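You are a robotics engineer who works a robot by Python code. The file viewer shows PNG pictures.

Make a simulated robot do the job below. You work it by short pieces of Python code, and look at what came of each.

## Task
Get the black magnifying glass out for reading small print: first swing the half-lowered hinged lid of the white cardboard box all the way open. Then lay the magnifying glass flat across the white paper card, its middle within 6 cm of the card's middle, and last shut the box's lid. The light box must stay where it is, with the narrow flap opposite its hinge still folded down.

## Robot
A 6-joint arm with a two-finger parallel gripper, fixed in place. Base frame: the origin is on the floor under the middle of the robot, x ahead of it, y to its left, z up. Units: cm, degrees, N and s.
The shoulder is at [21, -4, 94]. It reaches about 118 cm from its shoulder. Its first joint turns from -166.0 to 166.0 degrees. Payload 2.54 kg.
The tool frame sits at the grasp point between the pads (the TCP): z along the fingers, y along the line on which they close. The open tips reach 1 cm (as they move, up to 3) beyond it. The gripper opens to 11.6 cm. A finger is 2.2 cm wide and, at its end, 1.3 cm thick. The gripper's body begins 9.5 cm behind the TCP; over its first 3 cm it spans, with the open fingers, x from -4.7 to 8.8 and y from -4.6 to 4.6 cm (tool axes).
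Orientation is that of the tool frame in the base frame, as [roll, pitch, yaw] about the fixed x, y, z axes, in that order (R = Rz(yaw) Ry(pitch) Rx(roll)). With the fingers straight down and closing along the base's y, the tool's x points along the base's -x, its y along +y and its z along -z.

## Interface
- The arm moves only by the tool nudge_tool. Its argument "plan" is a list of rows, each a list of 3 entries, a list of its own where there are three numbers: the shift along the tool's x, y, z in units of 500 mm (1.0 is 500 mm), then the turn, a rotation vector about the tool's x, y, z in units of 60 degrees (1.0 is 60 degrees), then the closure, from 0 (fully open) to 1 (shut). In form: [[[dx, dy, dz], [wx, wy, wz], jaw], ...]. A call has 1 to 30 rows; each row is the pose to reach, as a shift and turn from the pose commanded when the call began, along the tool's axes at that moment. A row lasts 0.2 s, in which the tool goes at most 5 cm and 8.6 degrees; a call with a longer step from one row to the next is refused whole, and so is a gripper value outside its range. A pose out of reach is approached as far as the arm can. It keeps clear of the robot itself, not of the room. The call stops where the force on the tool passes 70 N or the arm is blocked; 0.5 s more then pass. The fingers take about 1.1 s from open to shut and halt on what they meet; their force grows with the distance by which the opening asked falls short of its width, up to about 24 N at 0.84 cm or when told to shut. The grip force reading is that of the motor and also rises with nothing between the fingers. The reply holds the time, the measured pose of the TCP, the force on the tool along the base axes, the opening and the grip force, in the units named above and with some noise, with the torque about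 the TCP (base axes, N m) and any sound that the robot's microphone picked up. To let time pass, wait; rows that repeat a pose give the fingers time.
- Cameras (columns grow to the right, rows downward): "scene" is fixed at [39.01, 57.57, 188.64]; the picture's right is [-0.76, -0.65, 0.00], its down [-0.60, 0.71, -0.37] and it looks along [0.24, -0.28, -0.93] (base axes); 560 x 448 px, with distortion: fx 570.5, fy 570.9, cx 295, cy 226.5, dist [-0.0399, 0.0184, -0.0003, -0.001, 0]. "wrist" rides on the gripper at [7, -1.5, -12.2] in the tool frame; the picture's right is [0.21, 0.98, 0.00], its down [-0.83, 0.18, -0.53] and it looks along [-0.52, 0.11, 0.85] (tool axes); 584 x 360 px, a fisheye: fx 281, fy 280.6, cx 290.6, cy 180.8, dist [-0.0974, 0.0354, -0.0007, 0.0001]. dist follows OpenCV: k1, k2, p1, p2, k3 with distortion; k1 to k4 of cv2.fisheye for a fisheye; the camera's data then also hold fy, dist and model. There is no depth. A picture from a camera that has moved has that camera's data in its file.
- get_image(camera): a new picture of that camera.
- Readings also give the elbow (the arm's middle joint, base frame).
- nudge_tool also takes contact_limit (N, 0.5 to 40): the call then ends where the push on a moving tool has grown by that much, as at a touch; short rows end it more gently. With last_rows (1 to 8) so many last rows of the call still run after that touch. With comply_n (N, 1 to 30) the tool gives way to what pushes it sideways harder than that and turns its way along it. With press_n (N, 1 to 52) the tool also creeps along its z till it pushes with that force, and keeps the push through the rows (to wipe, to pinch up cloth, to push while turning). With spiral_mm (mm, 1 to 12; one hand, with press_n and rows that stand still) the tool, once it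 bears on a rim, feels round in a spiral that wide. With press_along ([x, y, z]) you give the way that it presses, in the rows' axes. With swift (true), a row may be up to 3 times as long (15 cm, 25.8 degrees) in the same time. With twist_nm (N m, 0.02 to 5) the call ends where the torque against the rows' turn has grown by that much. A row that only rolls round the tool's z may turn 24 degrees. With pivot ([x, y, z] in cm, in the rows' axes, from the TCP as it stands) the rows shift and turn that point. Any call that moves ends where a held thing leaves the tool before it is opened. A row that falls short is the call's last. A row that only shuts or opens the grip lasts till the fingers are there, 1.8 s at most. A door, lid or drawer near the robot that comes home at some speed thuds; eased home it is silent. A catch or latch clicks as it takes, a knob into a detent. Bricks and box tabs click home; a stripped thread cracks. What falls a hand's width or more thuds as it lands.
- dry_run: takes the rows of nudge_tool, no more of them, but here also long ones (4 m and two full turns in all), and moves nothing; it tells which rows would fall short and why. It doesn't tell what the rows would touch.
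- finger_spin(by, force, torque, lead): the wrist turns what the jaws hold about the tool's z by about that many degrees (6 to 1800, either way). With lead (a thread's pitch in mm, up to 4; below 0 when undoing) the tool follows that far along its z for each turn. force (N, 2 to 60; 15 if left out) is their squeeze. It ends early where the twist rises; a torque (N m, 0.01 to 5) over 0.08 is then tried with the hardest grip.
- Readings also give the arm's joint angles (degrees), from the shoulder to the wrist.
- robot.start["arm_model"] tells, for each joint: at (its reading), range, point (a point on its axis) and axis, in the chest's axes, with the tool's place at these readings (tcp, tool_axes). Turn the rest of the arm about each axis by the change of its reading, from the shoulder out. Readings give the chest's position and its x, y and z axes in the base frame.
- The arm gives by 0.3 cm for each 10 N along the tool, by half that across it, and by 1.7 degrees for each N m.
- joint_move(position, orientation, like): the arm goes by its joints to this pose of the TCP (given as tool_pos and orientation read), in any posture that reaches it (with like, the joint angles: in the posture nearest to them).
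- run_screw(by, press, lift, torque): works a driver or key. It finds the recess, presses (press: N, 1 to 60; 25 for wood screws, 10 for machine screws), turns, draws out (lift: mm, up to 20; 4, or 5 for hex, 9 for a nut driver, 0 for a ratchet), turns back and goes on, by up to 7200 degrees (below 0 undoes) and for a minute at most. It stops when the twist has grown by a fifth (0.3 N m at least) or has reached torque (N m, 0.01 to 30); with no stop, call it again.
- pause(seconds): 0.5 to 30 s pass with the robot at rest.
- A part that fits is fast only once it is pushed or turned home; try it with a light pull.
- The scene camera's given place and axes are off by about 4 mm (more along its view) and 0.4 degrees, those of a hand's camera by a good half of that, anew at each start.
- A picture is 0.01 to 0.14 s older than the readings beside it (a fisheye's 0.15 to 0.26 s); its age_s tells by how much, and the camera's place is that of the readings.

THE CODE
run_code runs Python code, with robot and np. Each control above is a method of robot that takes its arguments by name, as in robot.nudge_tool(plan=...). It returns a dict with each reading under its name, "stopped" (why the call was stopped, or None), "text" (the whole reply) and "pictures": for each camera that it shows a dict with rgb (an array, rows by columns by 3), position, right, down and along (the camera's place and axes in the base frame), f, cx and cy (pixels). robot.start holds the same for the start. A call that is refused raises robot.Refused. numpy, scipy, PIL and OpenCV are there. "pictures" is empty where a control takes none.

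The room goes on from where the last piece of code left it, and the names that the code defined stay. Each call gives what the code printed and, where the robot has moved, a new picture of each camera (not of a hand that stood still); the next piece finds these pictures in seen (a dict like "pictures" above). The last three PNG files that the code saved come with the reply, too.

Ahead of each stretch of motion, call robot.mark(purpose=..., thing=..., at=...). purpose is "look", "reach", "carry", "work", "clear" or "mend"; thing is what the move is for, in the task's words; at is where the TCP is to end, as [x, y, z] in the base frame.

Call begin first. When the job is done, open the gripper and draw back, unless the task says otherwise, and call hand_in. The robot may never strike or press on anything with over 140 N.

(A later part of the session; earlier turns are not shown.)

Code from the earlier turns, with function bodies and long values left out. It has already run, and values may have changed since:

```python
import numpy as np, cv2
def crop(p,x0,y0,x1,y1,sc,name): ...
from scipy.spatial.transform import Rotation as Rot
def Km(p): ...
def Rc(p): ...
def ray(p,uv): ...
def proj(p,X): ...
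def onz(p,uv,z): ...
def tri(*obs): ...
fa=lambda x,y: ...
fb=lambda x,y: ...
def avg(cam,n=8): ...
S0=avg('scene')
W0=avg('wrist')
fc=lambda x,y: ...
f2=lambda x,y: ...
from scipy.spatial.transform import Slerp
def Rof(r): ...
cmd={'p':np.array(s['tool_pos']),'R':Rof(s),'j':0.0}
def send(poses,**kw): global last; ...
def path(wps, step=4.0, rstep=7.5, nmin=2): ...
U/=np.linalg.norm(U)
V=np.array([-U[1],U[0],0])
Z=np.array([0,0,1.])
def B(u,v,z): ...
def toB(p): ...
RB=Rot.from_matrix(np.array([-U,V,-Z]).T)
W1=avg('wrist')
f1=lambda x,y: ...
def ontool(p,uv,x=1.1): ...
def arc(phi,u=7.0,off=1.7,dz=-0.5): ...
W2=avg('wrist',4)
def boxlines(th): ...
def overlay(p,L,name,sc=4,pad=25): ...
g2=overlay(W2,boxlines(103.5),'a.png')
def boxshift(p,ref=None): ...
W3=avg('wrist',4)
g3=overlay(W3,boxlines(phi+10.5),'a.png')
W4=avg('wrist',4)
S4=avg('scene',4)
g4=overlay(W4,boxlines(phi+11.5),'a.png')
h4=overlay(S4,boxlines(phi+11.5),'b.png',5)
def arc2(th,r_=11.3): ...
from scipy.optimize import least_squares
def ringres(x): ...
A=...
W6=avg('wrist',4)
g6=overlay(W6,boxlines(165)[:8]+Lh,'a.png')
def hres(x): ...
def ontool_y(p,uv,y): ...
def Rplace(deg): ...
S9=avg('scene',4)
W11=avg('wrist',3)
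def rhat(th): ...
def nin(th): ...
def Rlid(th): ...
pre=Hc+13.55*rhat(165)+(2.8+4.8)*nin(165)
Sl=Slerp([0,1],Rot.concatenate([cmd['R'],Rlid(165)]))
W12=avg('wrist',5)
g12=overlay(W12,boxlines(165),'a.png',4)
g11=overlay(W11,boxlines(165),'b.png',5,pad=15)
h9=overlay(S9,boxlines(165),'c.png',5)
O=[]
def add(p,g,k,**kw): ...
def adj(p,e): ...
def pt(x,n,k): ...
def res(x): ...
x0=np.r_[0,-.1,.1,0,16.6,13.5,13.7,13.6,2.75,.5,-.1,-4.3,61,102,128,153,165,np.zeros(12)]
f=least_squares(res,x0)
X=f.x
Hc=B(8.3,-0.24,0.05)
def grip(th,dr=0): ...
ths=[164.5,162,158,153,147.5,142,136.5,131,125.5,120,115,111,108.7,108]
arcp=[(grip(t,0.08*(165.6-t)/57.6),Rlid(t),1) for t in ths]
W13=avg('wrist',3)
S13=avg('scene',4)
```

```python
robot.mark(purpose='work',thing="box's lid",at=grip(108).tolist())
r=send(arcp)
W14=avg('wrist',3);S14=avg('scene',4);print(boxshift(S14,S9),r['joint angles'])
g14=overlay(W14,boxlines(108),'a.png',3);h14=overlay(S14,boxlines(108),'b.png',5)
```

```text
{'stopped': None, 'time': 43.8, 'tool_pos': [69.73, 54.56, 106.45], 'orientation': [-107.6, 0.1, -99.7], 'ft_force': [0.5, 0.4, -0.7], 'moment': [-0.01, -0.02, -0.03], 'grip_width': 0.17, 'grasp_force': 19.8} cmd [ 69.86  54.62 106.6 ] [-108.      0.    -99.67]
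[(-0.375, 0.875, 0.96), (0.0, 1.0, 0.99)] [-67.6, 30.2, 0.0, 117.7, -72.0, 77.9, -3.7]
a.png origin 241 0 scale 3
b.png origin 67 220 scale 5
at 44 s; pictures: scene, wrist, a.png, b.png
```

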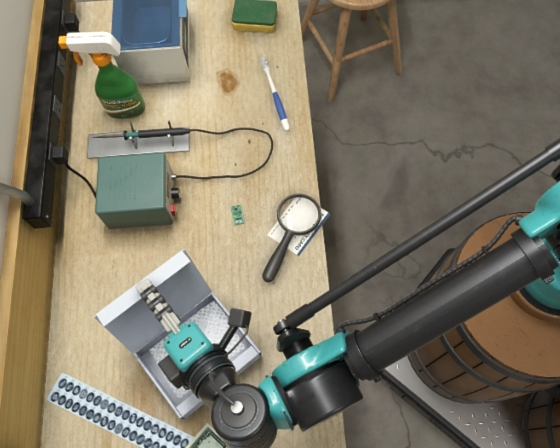

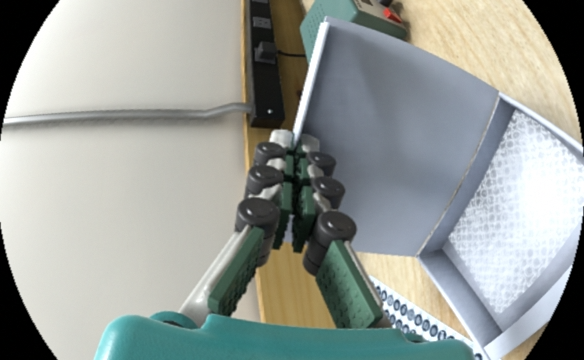

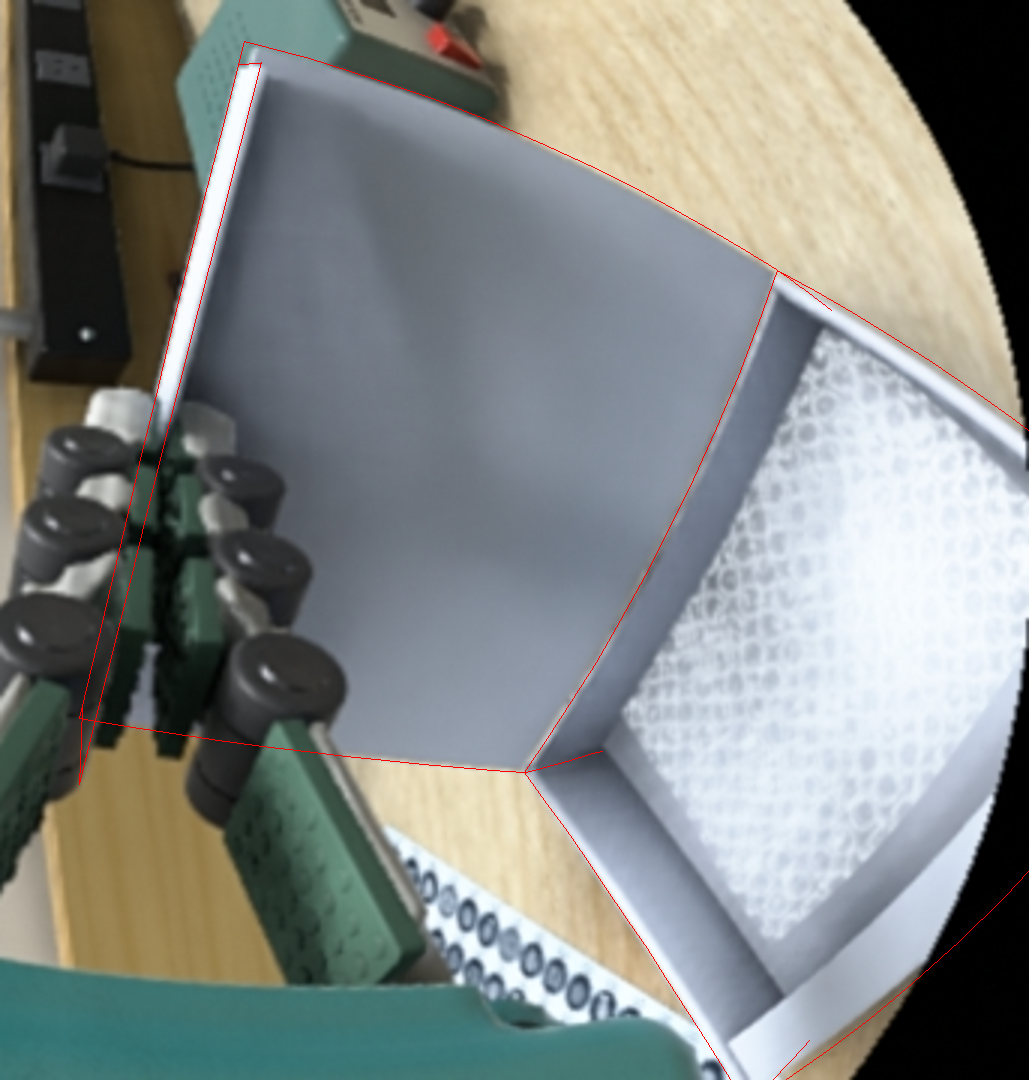

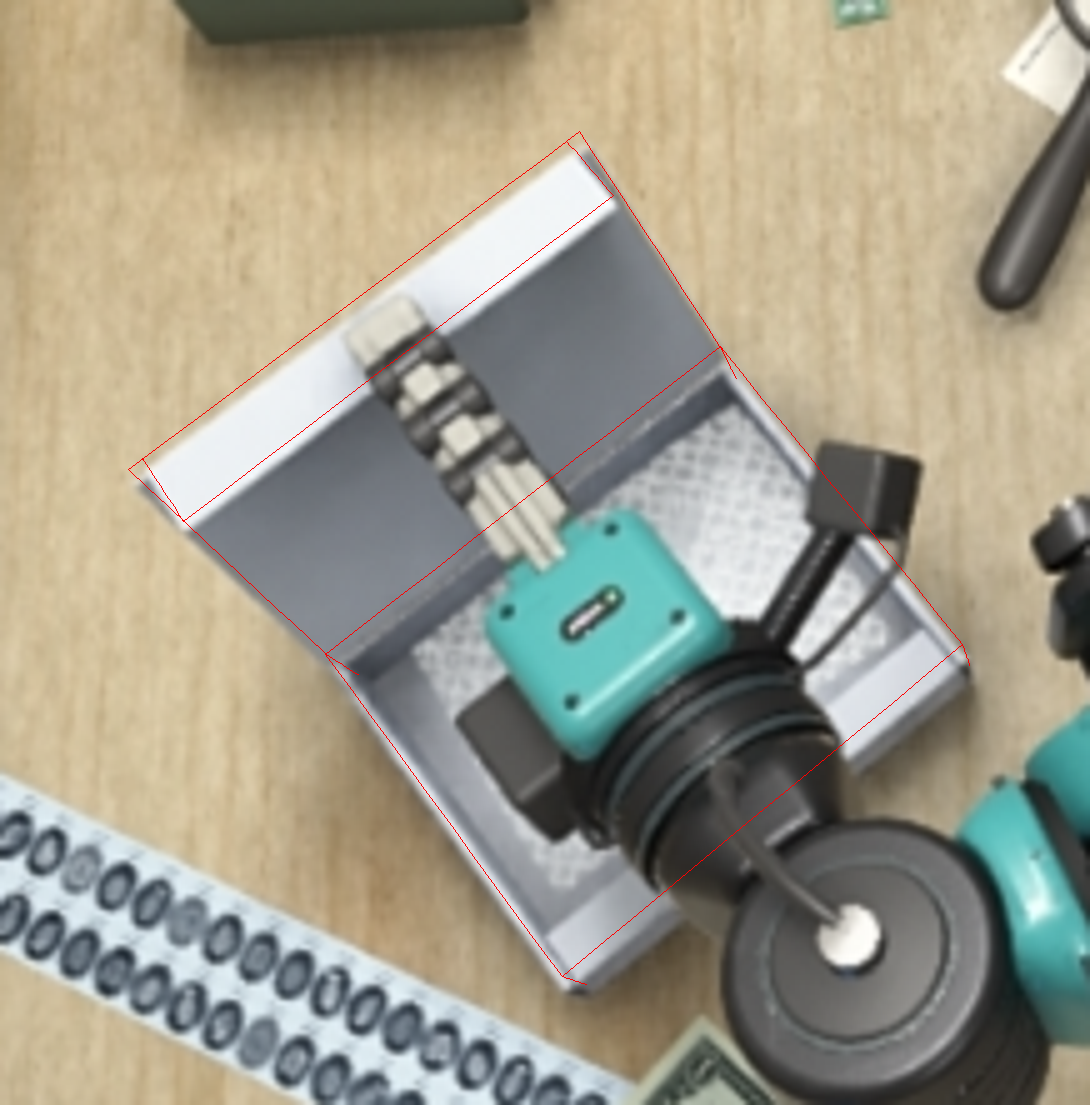

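```python
hg=3.2; jw=1-2*hg/11.6
def push(th):
    t=np.radians(th); v=-0.2+(13.8 if th>90 else 12.2)*np.cos(t)-0.15*np.sin(t); z=0.05+12.2*np.sin(t)+0.15*np.cos(t)
    return B(8.3,v+hg,z+2.8)
P0=cmd['p'].copy(); P1=B(8.3,-1.85,14.45)
rows=[(P0,Rlid(108),0.85),(P0,Rlid(108),0.66)]
for t,j in [(69,.5),(63,jw),(55,jw),(47,jw),(39,jw),(31,jw),(23,jw),(15,jw),(8,jw),(3,jw)]:
    k=min(1,(72-t)/57); rows.append((P0+(P1-P0)*k*k*(3-2*k),Rlid(180-t),j))
rows+=[(push(t),RB,jw) for t in [108,104.5,100,95,90,85,80,76]]
robot.mark(purpose='work',thing="box's lid",at=push(18).tolist())
r=send(rows)
sh=boxshift(avg('scene',2),S9);print(sh)
if not r['stopped'] and np.hypot(*sh[0][:2])<3:
    r=send([(push(t),RB,jw) for t in [72,66,59,52,45,38,31,25,20.5,18]])
W15=avg('wrist',3);S15=avg('scene',4);print(boxshift(S15,S9))
g15=overlay(W15,boxlines(18),'a.png',3);h15=overlay(S15,boxlines(18),'b.png',6)
```

```text
{'stopped': None, 'time': 49.3, 'tool_pos': [63.08, 55.72, 106.92], 'orientation': [-179.5, -0.2, -99.8], 'ft_force': [0.1, 0.0, -0.3], 'moment': [-0.03, 0.01, 0.0], 'grip_width': 6.42, 'grasp_force': 0.1} cmd [ 63.17  55.76 107.02] [180.     0.   -99.67]
[(-0.25, 1.375, 0.92), (-0.125, 1.0, 0.98)]
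{'stopped': None, 'time': 51.5, 'tool_pos': [54.57, 57.16, 98.83], 'orientation': [-179.5, -0.2, -99.7], 'ft_force': [0.6, 0.1, -0.3], 'moment': [0.0, -0.01, -0.01], 'grip_width': 6.42, 'grasp_force': 0.0} cmd [54.54 57.23 99.06] [180.     0.   -99.67]
[(-11.0, 0.625, 0.71), (-12.0, 8.5, 0.49)]
a.png origin 89 0 scale 3
b.png origin 106 263 scale 6
at 52 s; pictures: scene, wrist, a.png, b.png
```

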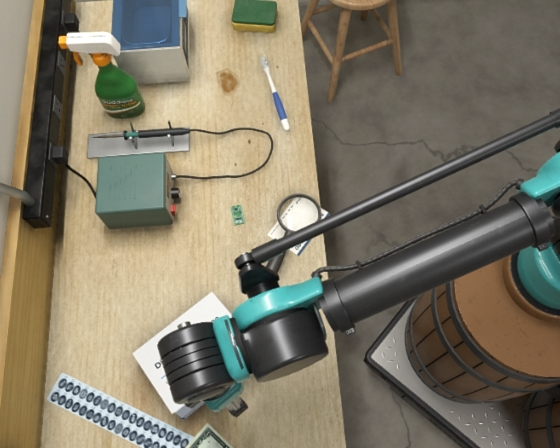

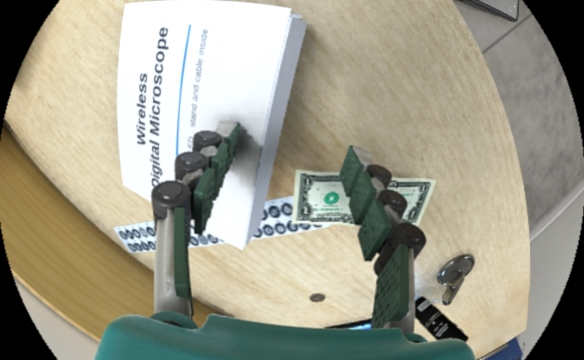

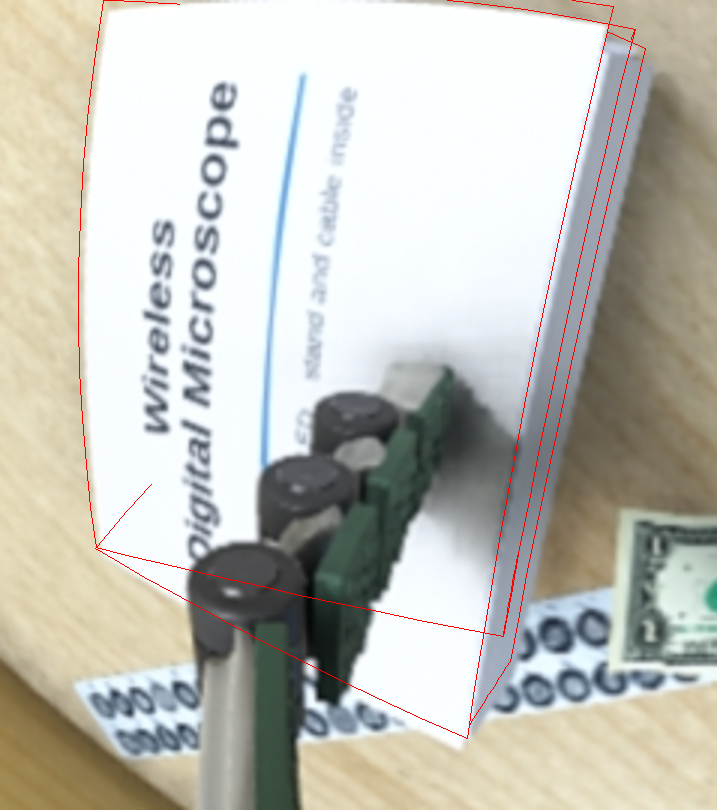

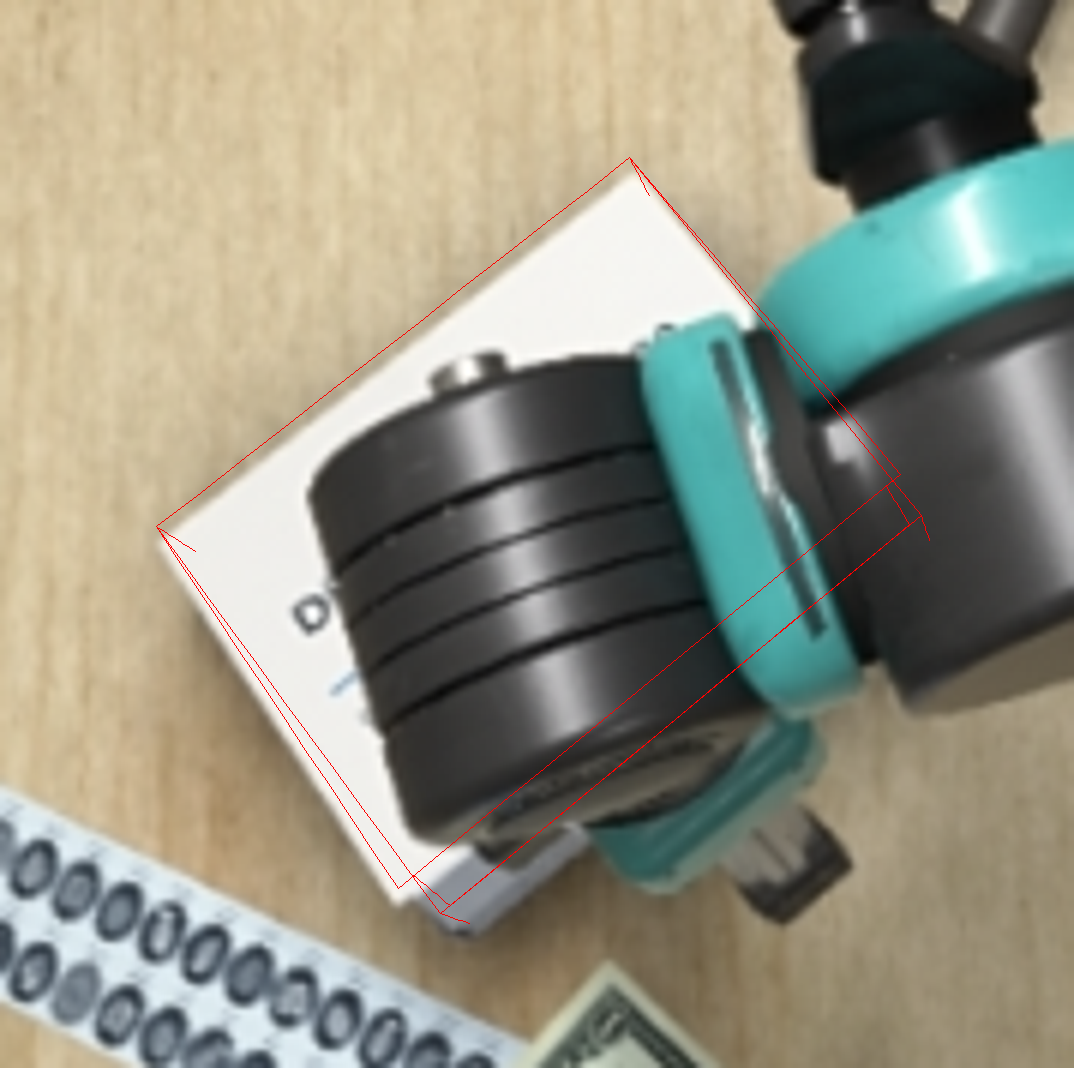

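```python
robot.mark(purpose='work',thing="box's lid",at=push(0).tolist())
r=send([(push(t),RB,jw) for t in [16,14,12,10,8,6,4.5,3,2,1,0.2,-0.6,-1.4,-2.2,-3]],contact_limit=4)
print(r['text'],toB(r['tool_pos']))
W16=avg('wrist',3);S16=avg('scene',4)
g16=overlay(W16,boxlines(0),'a.png',4);h16=overlay(S16,boxlines(0),'b.png',6)
```

```text
{'stopped': "stopped in row 14: the force on the tool changed by as much as was asked; the commanded pose now lies on the row's line, as far along as the tool got", 'time': 54.8, 'tool_pos': [53.86, 57.29, 95.04], 'orientation': [-179.5, -0.2, -99.7], 'ft_force': [-1.3, -0.2, 0.5], 'moment': [0.04, 0.0, 0.04], 'grip_width': 6.42, 'grasp_force': 0.1} cmd [53.86 57.29 95.04] [-179.5   -0.2  -99.7]
time: 54.8
tool_pos: [53.86, 57.29, 95.04]
orientation: [-179.5, -0.2, -99.7]
ft_force: [-1.3, -0.2, 0.5]
moment: [0.04, 0.0, 0.04]
grip_width: 6.42
grasp_force: 0.1
joint angles: [-62.0, 29.7, 0.0, 109.0, -0.5, 89.9, -18.3]
elbow: [31.72, 15.7, 132.71]
joints allow a turn about the tool's z of: [190.0, -150.0]
chest position: [21.16, 0.06, 93.87]
chest axes: [[1.0, 0.0, -0.0007], [0.0, 1.0, -0.0014], [0.0007, 0.0014, 1.0]]
heard: thud
stopped in row 14: the force on the tool changed by as much as was asked; the commanded pose now lies on the row's line, as far along as the tool got
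time: 54.8
tool_pos: [53.86, 57.29, 95.04]
orientation: [-179.5, -0.2, -99.7]
ft_force: [-1.3, -0.2, 0.5]
moment: [0.04, 0.0, 0.04]
grip_width: 6.42
grasp_force: 0.1
joint angles: [-62.0, 29.7, 0.0, 109.0, -0.5, 89.9, -18.3]
elbow: [31.72, 15.7, 132.71]
joints allow a turn about the tool's z of: [190.0, -150.0]
chest position: [21.16, 0.06, 93.87]
chest axes: [[1.0, 0.0, -0.0007], [0.0, 1.0, -0.0014], [0.0007, 0.0014, 1.0]]
heard: thud
stopped in row 14: the force on the tool changed by as much as was asked; the commanded pose now lies on the row's line, as far along as the tool got [ 8.25 15.24  2.74]
a.png origin 57 0 scale 4
b.png origin 106 263 scale 6
at 55 s; pictures: scene, wrist, a.png, b.png
```

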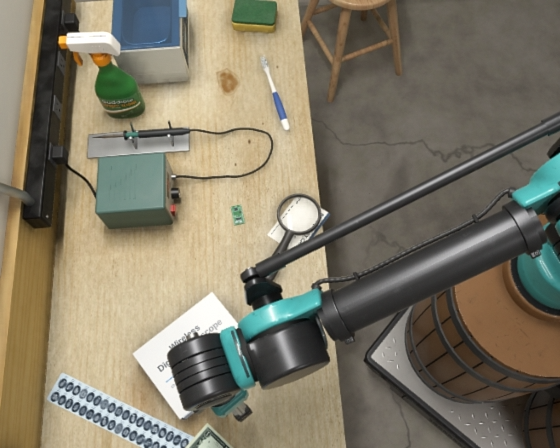

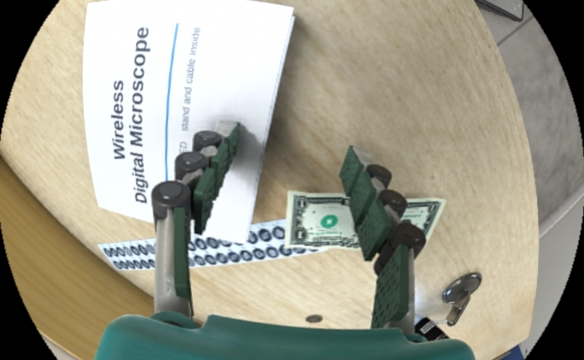

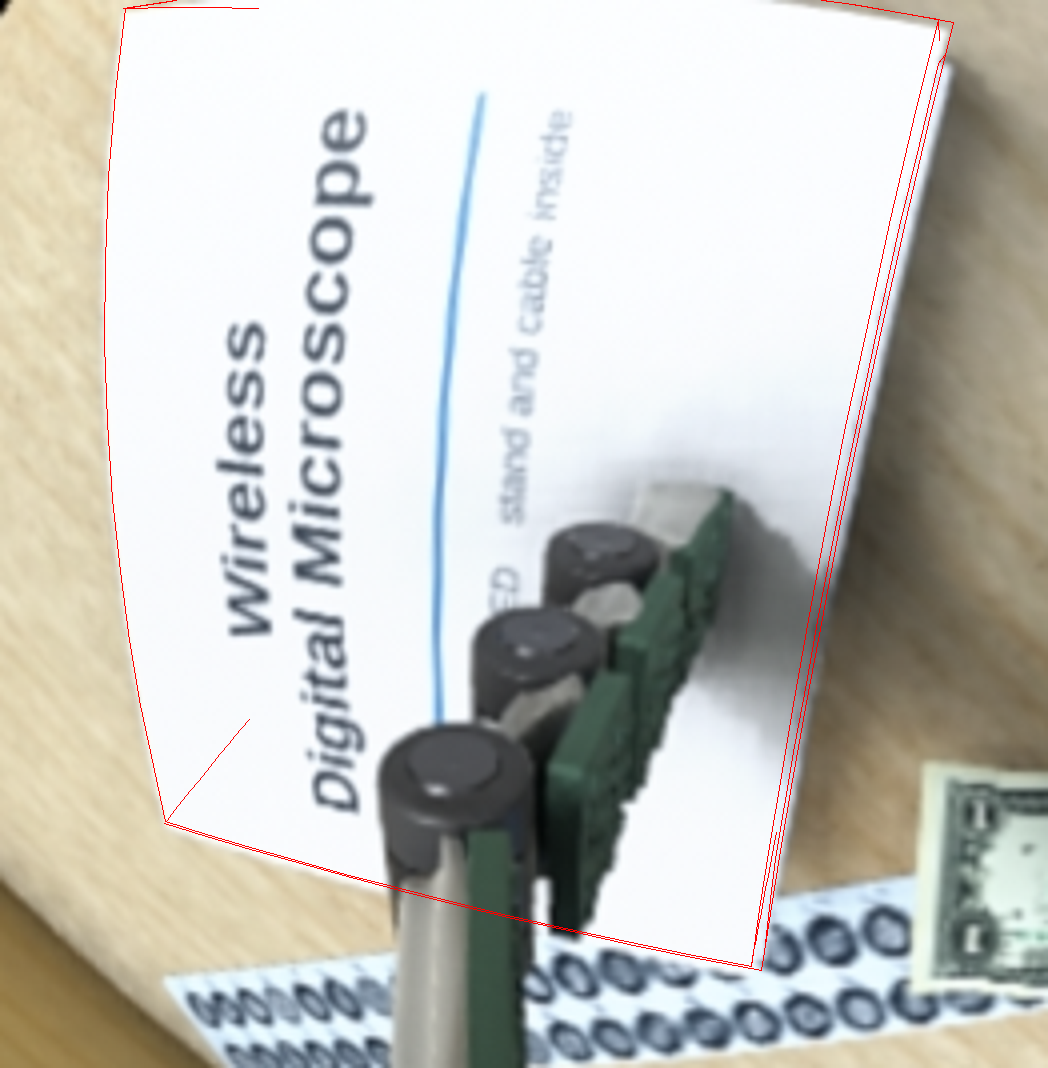

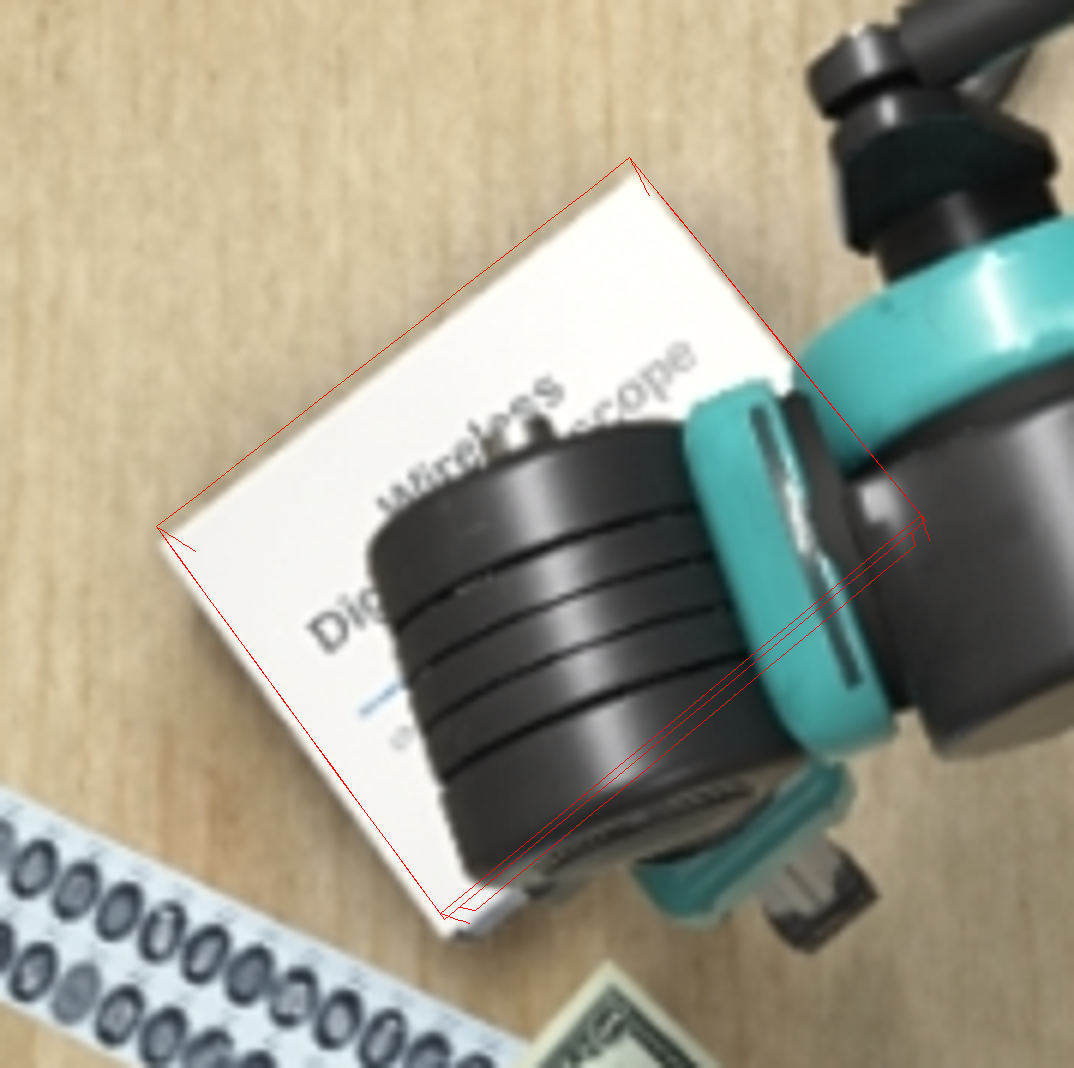

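```python
P0=cmd['p'].copy(); Pe=np.array([47,27,111.])
robot.mark(purpose='clear',thing="box's lid",at=Pe.tolist())
r=send(path([(P0+4.5*Z,RB,jw),(Pe,RB,0.0)],step=3.6))
W17=avg('wrist',6);S17=avg('scene',6)
g17=overlay(adj(W17,X[17:23]),boxlines(0)[:8],'a.png',7)
crop(S17,110,170,350,440,4,'b.png')
A=proj(W17,B(8,7,-2))[0].astype(int);crop(W17,A[0]-70,A[1]-65,A[0]+70,A[1]+65,7,'c.png')
```

```text
Traceback (most recent call last):
  File "code25", line 4, in <module>
    r=send(path([(P0+4.5*Z,RB,jw),(Pe,RB,0.0)],step=3.6))
  File "code4", line 12, in send
    r=robot.nudge_tool(plan=rows,**kw); last=r
Refused: row 11 steps farther than a row can; nothing moved
at 55 s; pictures: scene, wrist
```

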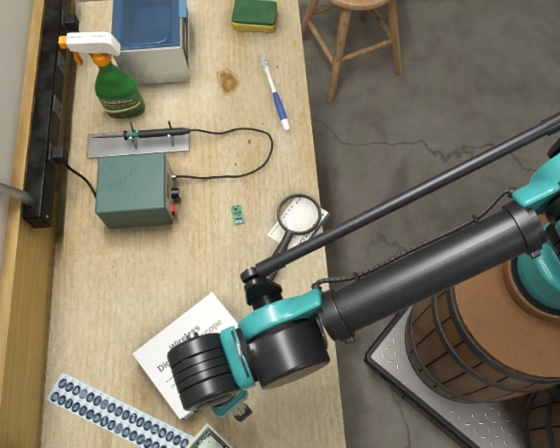

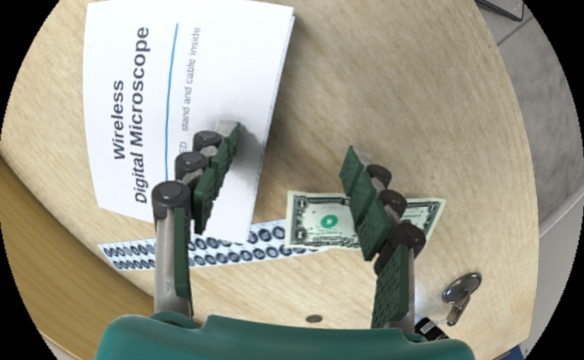

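```python
robot.mark(purpose='clear',thing="box's lid",at=Pe.tolist())
pl=path([(P0+4.0*Z,RB,jw),(P0+np.array([-1.6,-7,9]),RB,0.3),(Pe,RB,0.0)],step=3.6)
print(np.linalg.norm(np.diff([P0]+[p[0] for p in pl],axis=0),axis=1))
r=send(pl)
W17=avg('wrist',6);S17=avg('scene',6)
g17=overlay(adj(W17,X[17:23]),boxlines(0)[:8],'a.png',7)
crop(S17,110,170,350,440,4,'b.png')
A=proj(W17,B(8,7,-2))[0].astype(int);crop(W17,A[0]-70,A[1]-65,A[0]+70,A[1]+65,7,'c.png')
```

```text
[1.31 2.45 2.73 3.89 3.56 3.26 3.3  3.34 3.37 3.41 3.46 2.64 1.25]
{'stopped': None, 'time': 57.8, 'tool_pos': [47.07, 26.81, 111.05], 'orientation': [179.7, 0.0, -99.7], 'ft_force': [-0.3, 0.3, 0.5], 'moment': [-0.03, -0.01, -0.03], 'grip_width': 11.4, 'grasp_force': 0.2} cmd [ 47.  27. 111.] [180.     0.   -99.67]
a.png origin 129 172 scale 7
at 58 s; pictures: scene, wrist, a.png, b.png, c.png
```

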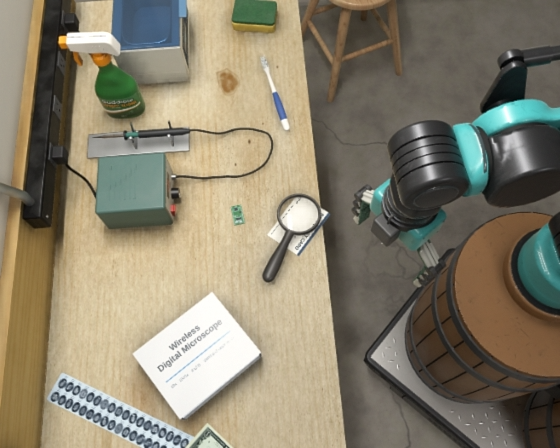

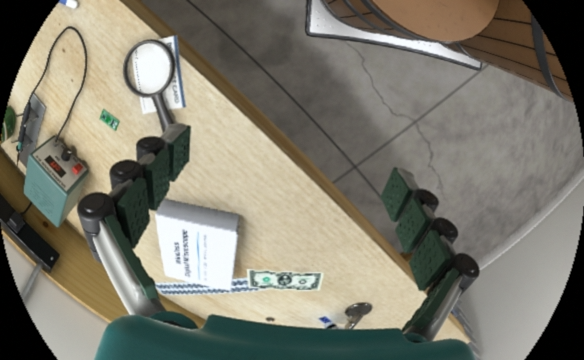

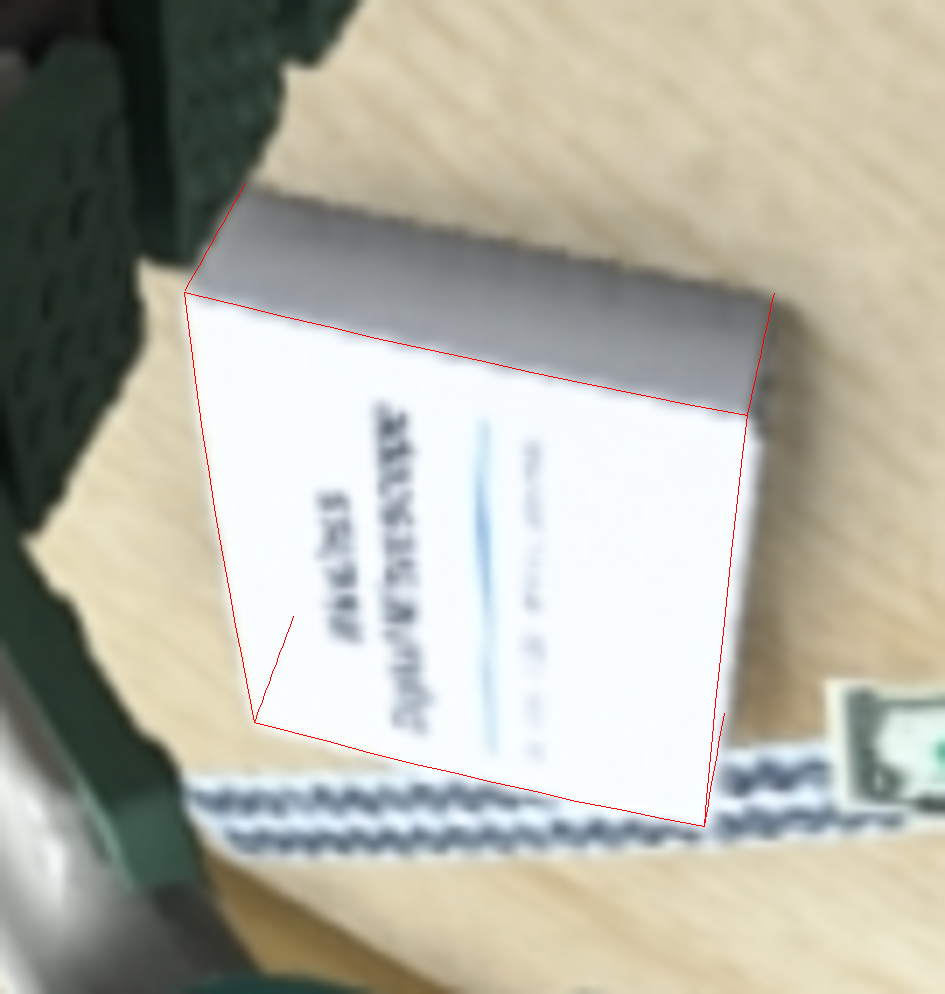

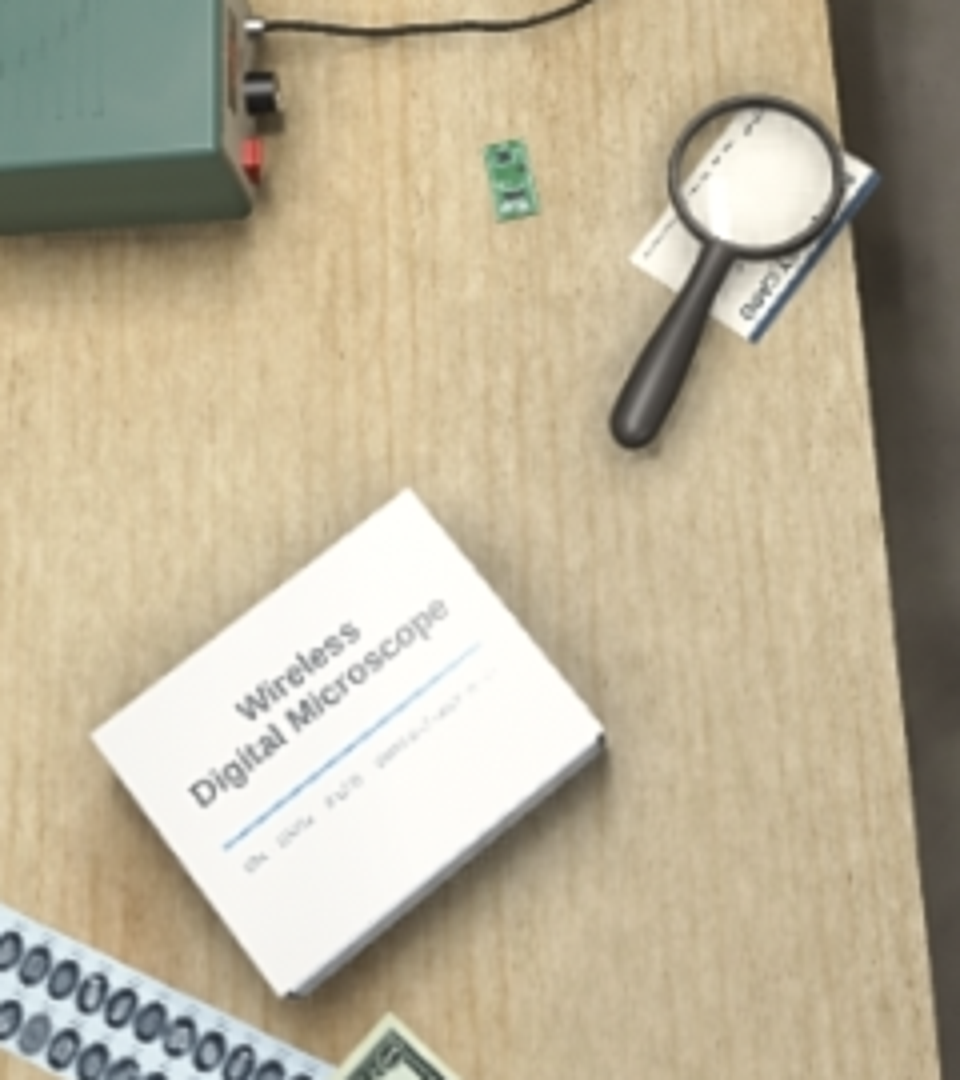

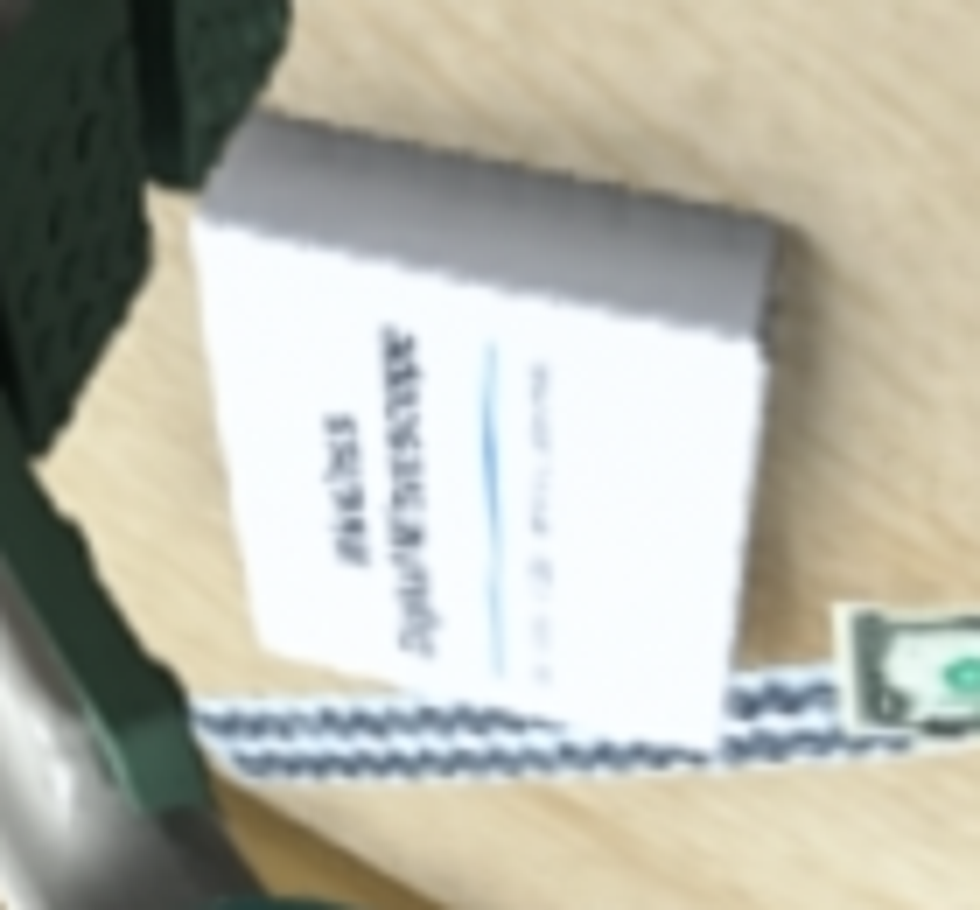

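```python
fe=lambda x,y:(110+x/4-.5,170+y/4-.5)
e1=onz(S17,fe(795,101),88.6);e2=onz(S17,fe(622,447),89.1)
cc=(onz(S17,fe(880,176),88)+onz(S17,fe(630,260),88))/2
print('middle',(e1+e2)/2,'card',cc,'dist',np.linalg.norm(((e1+e2)/2-cc)[:2]),'len',np.linalg.norm(e1-e2))
print('box shift',onz(S17,fe(408,487),92.4)-onz(S0,fa(612,122),92.4),onz(S17,fe(90,736),92.4)-onz(S0,fa(135,495),92.4))
```

```text
middle [64.56 29.56 88.85] card [64.82 25.99 88.  ] dist 3.581265357394067 len 19.216865343977137
box shift [-0.17  0.19  0.  ] [-0.18  0.17  0.  ]
at 58 s; pictures: none, as the robot has not moved
```

Request:
hand_in()

```text
Handed in.
```

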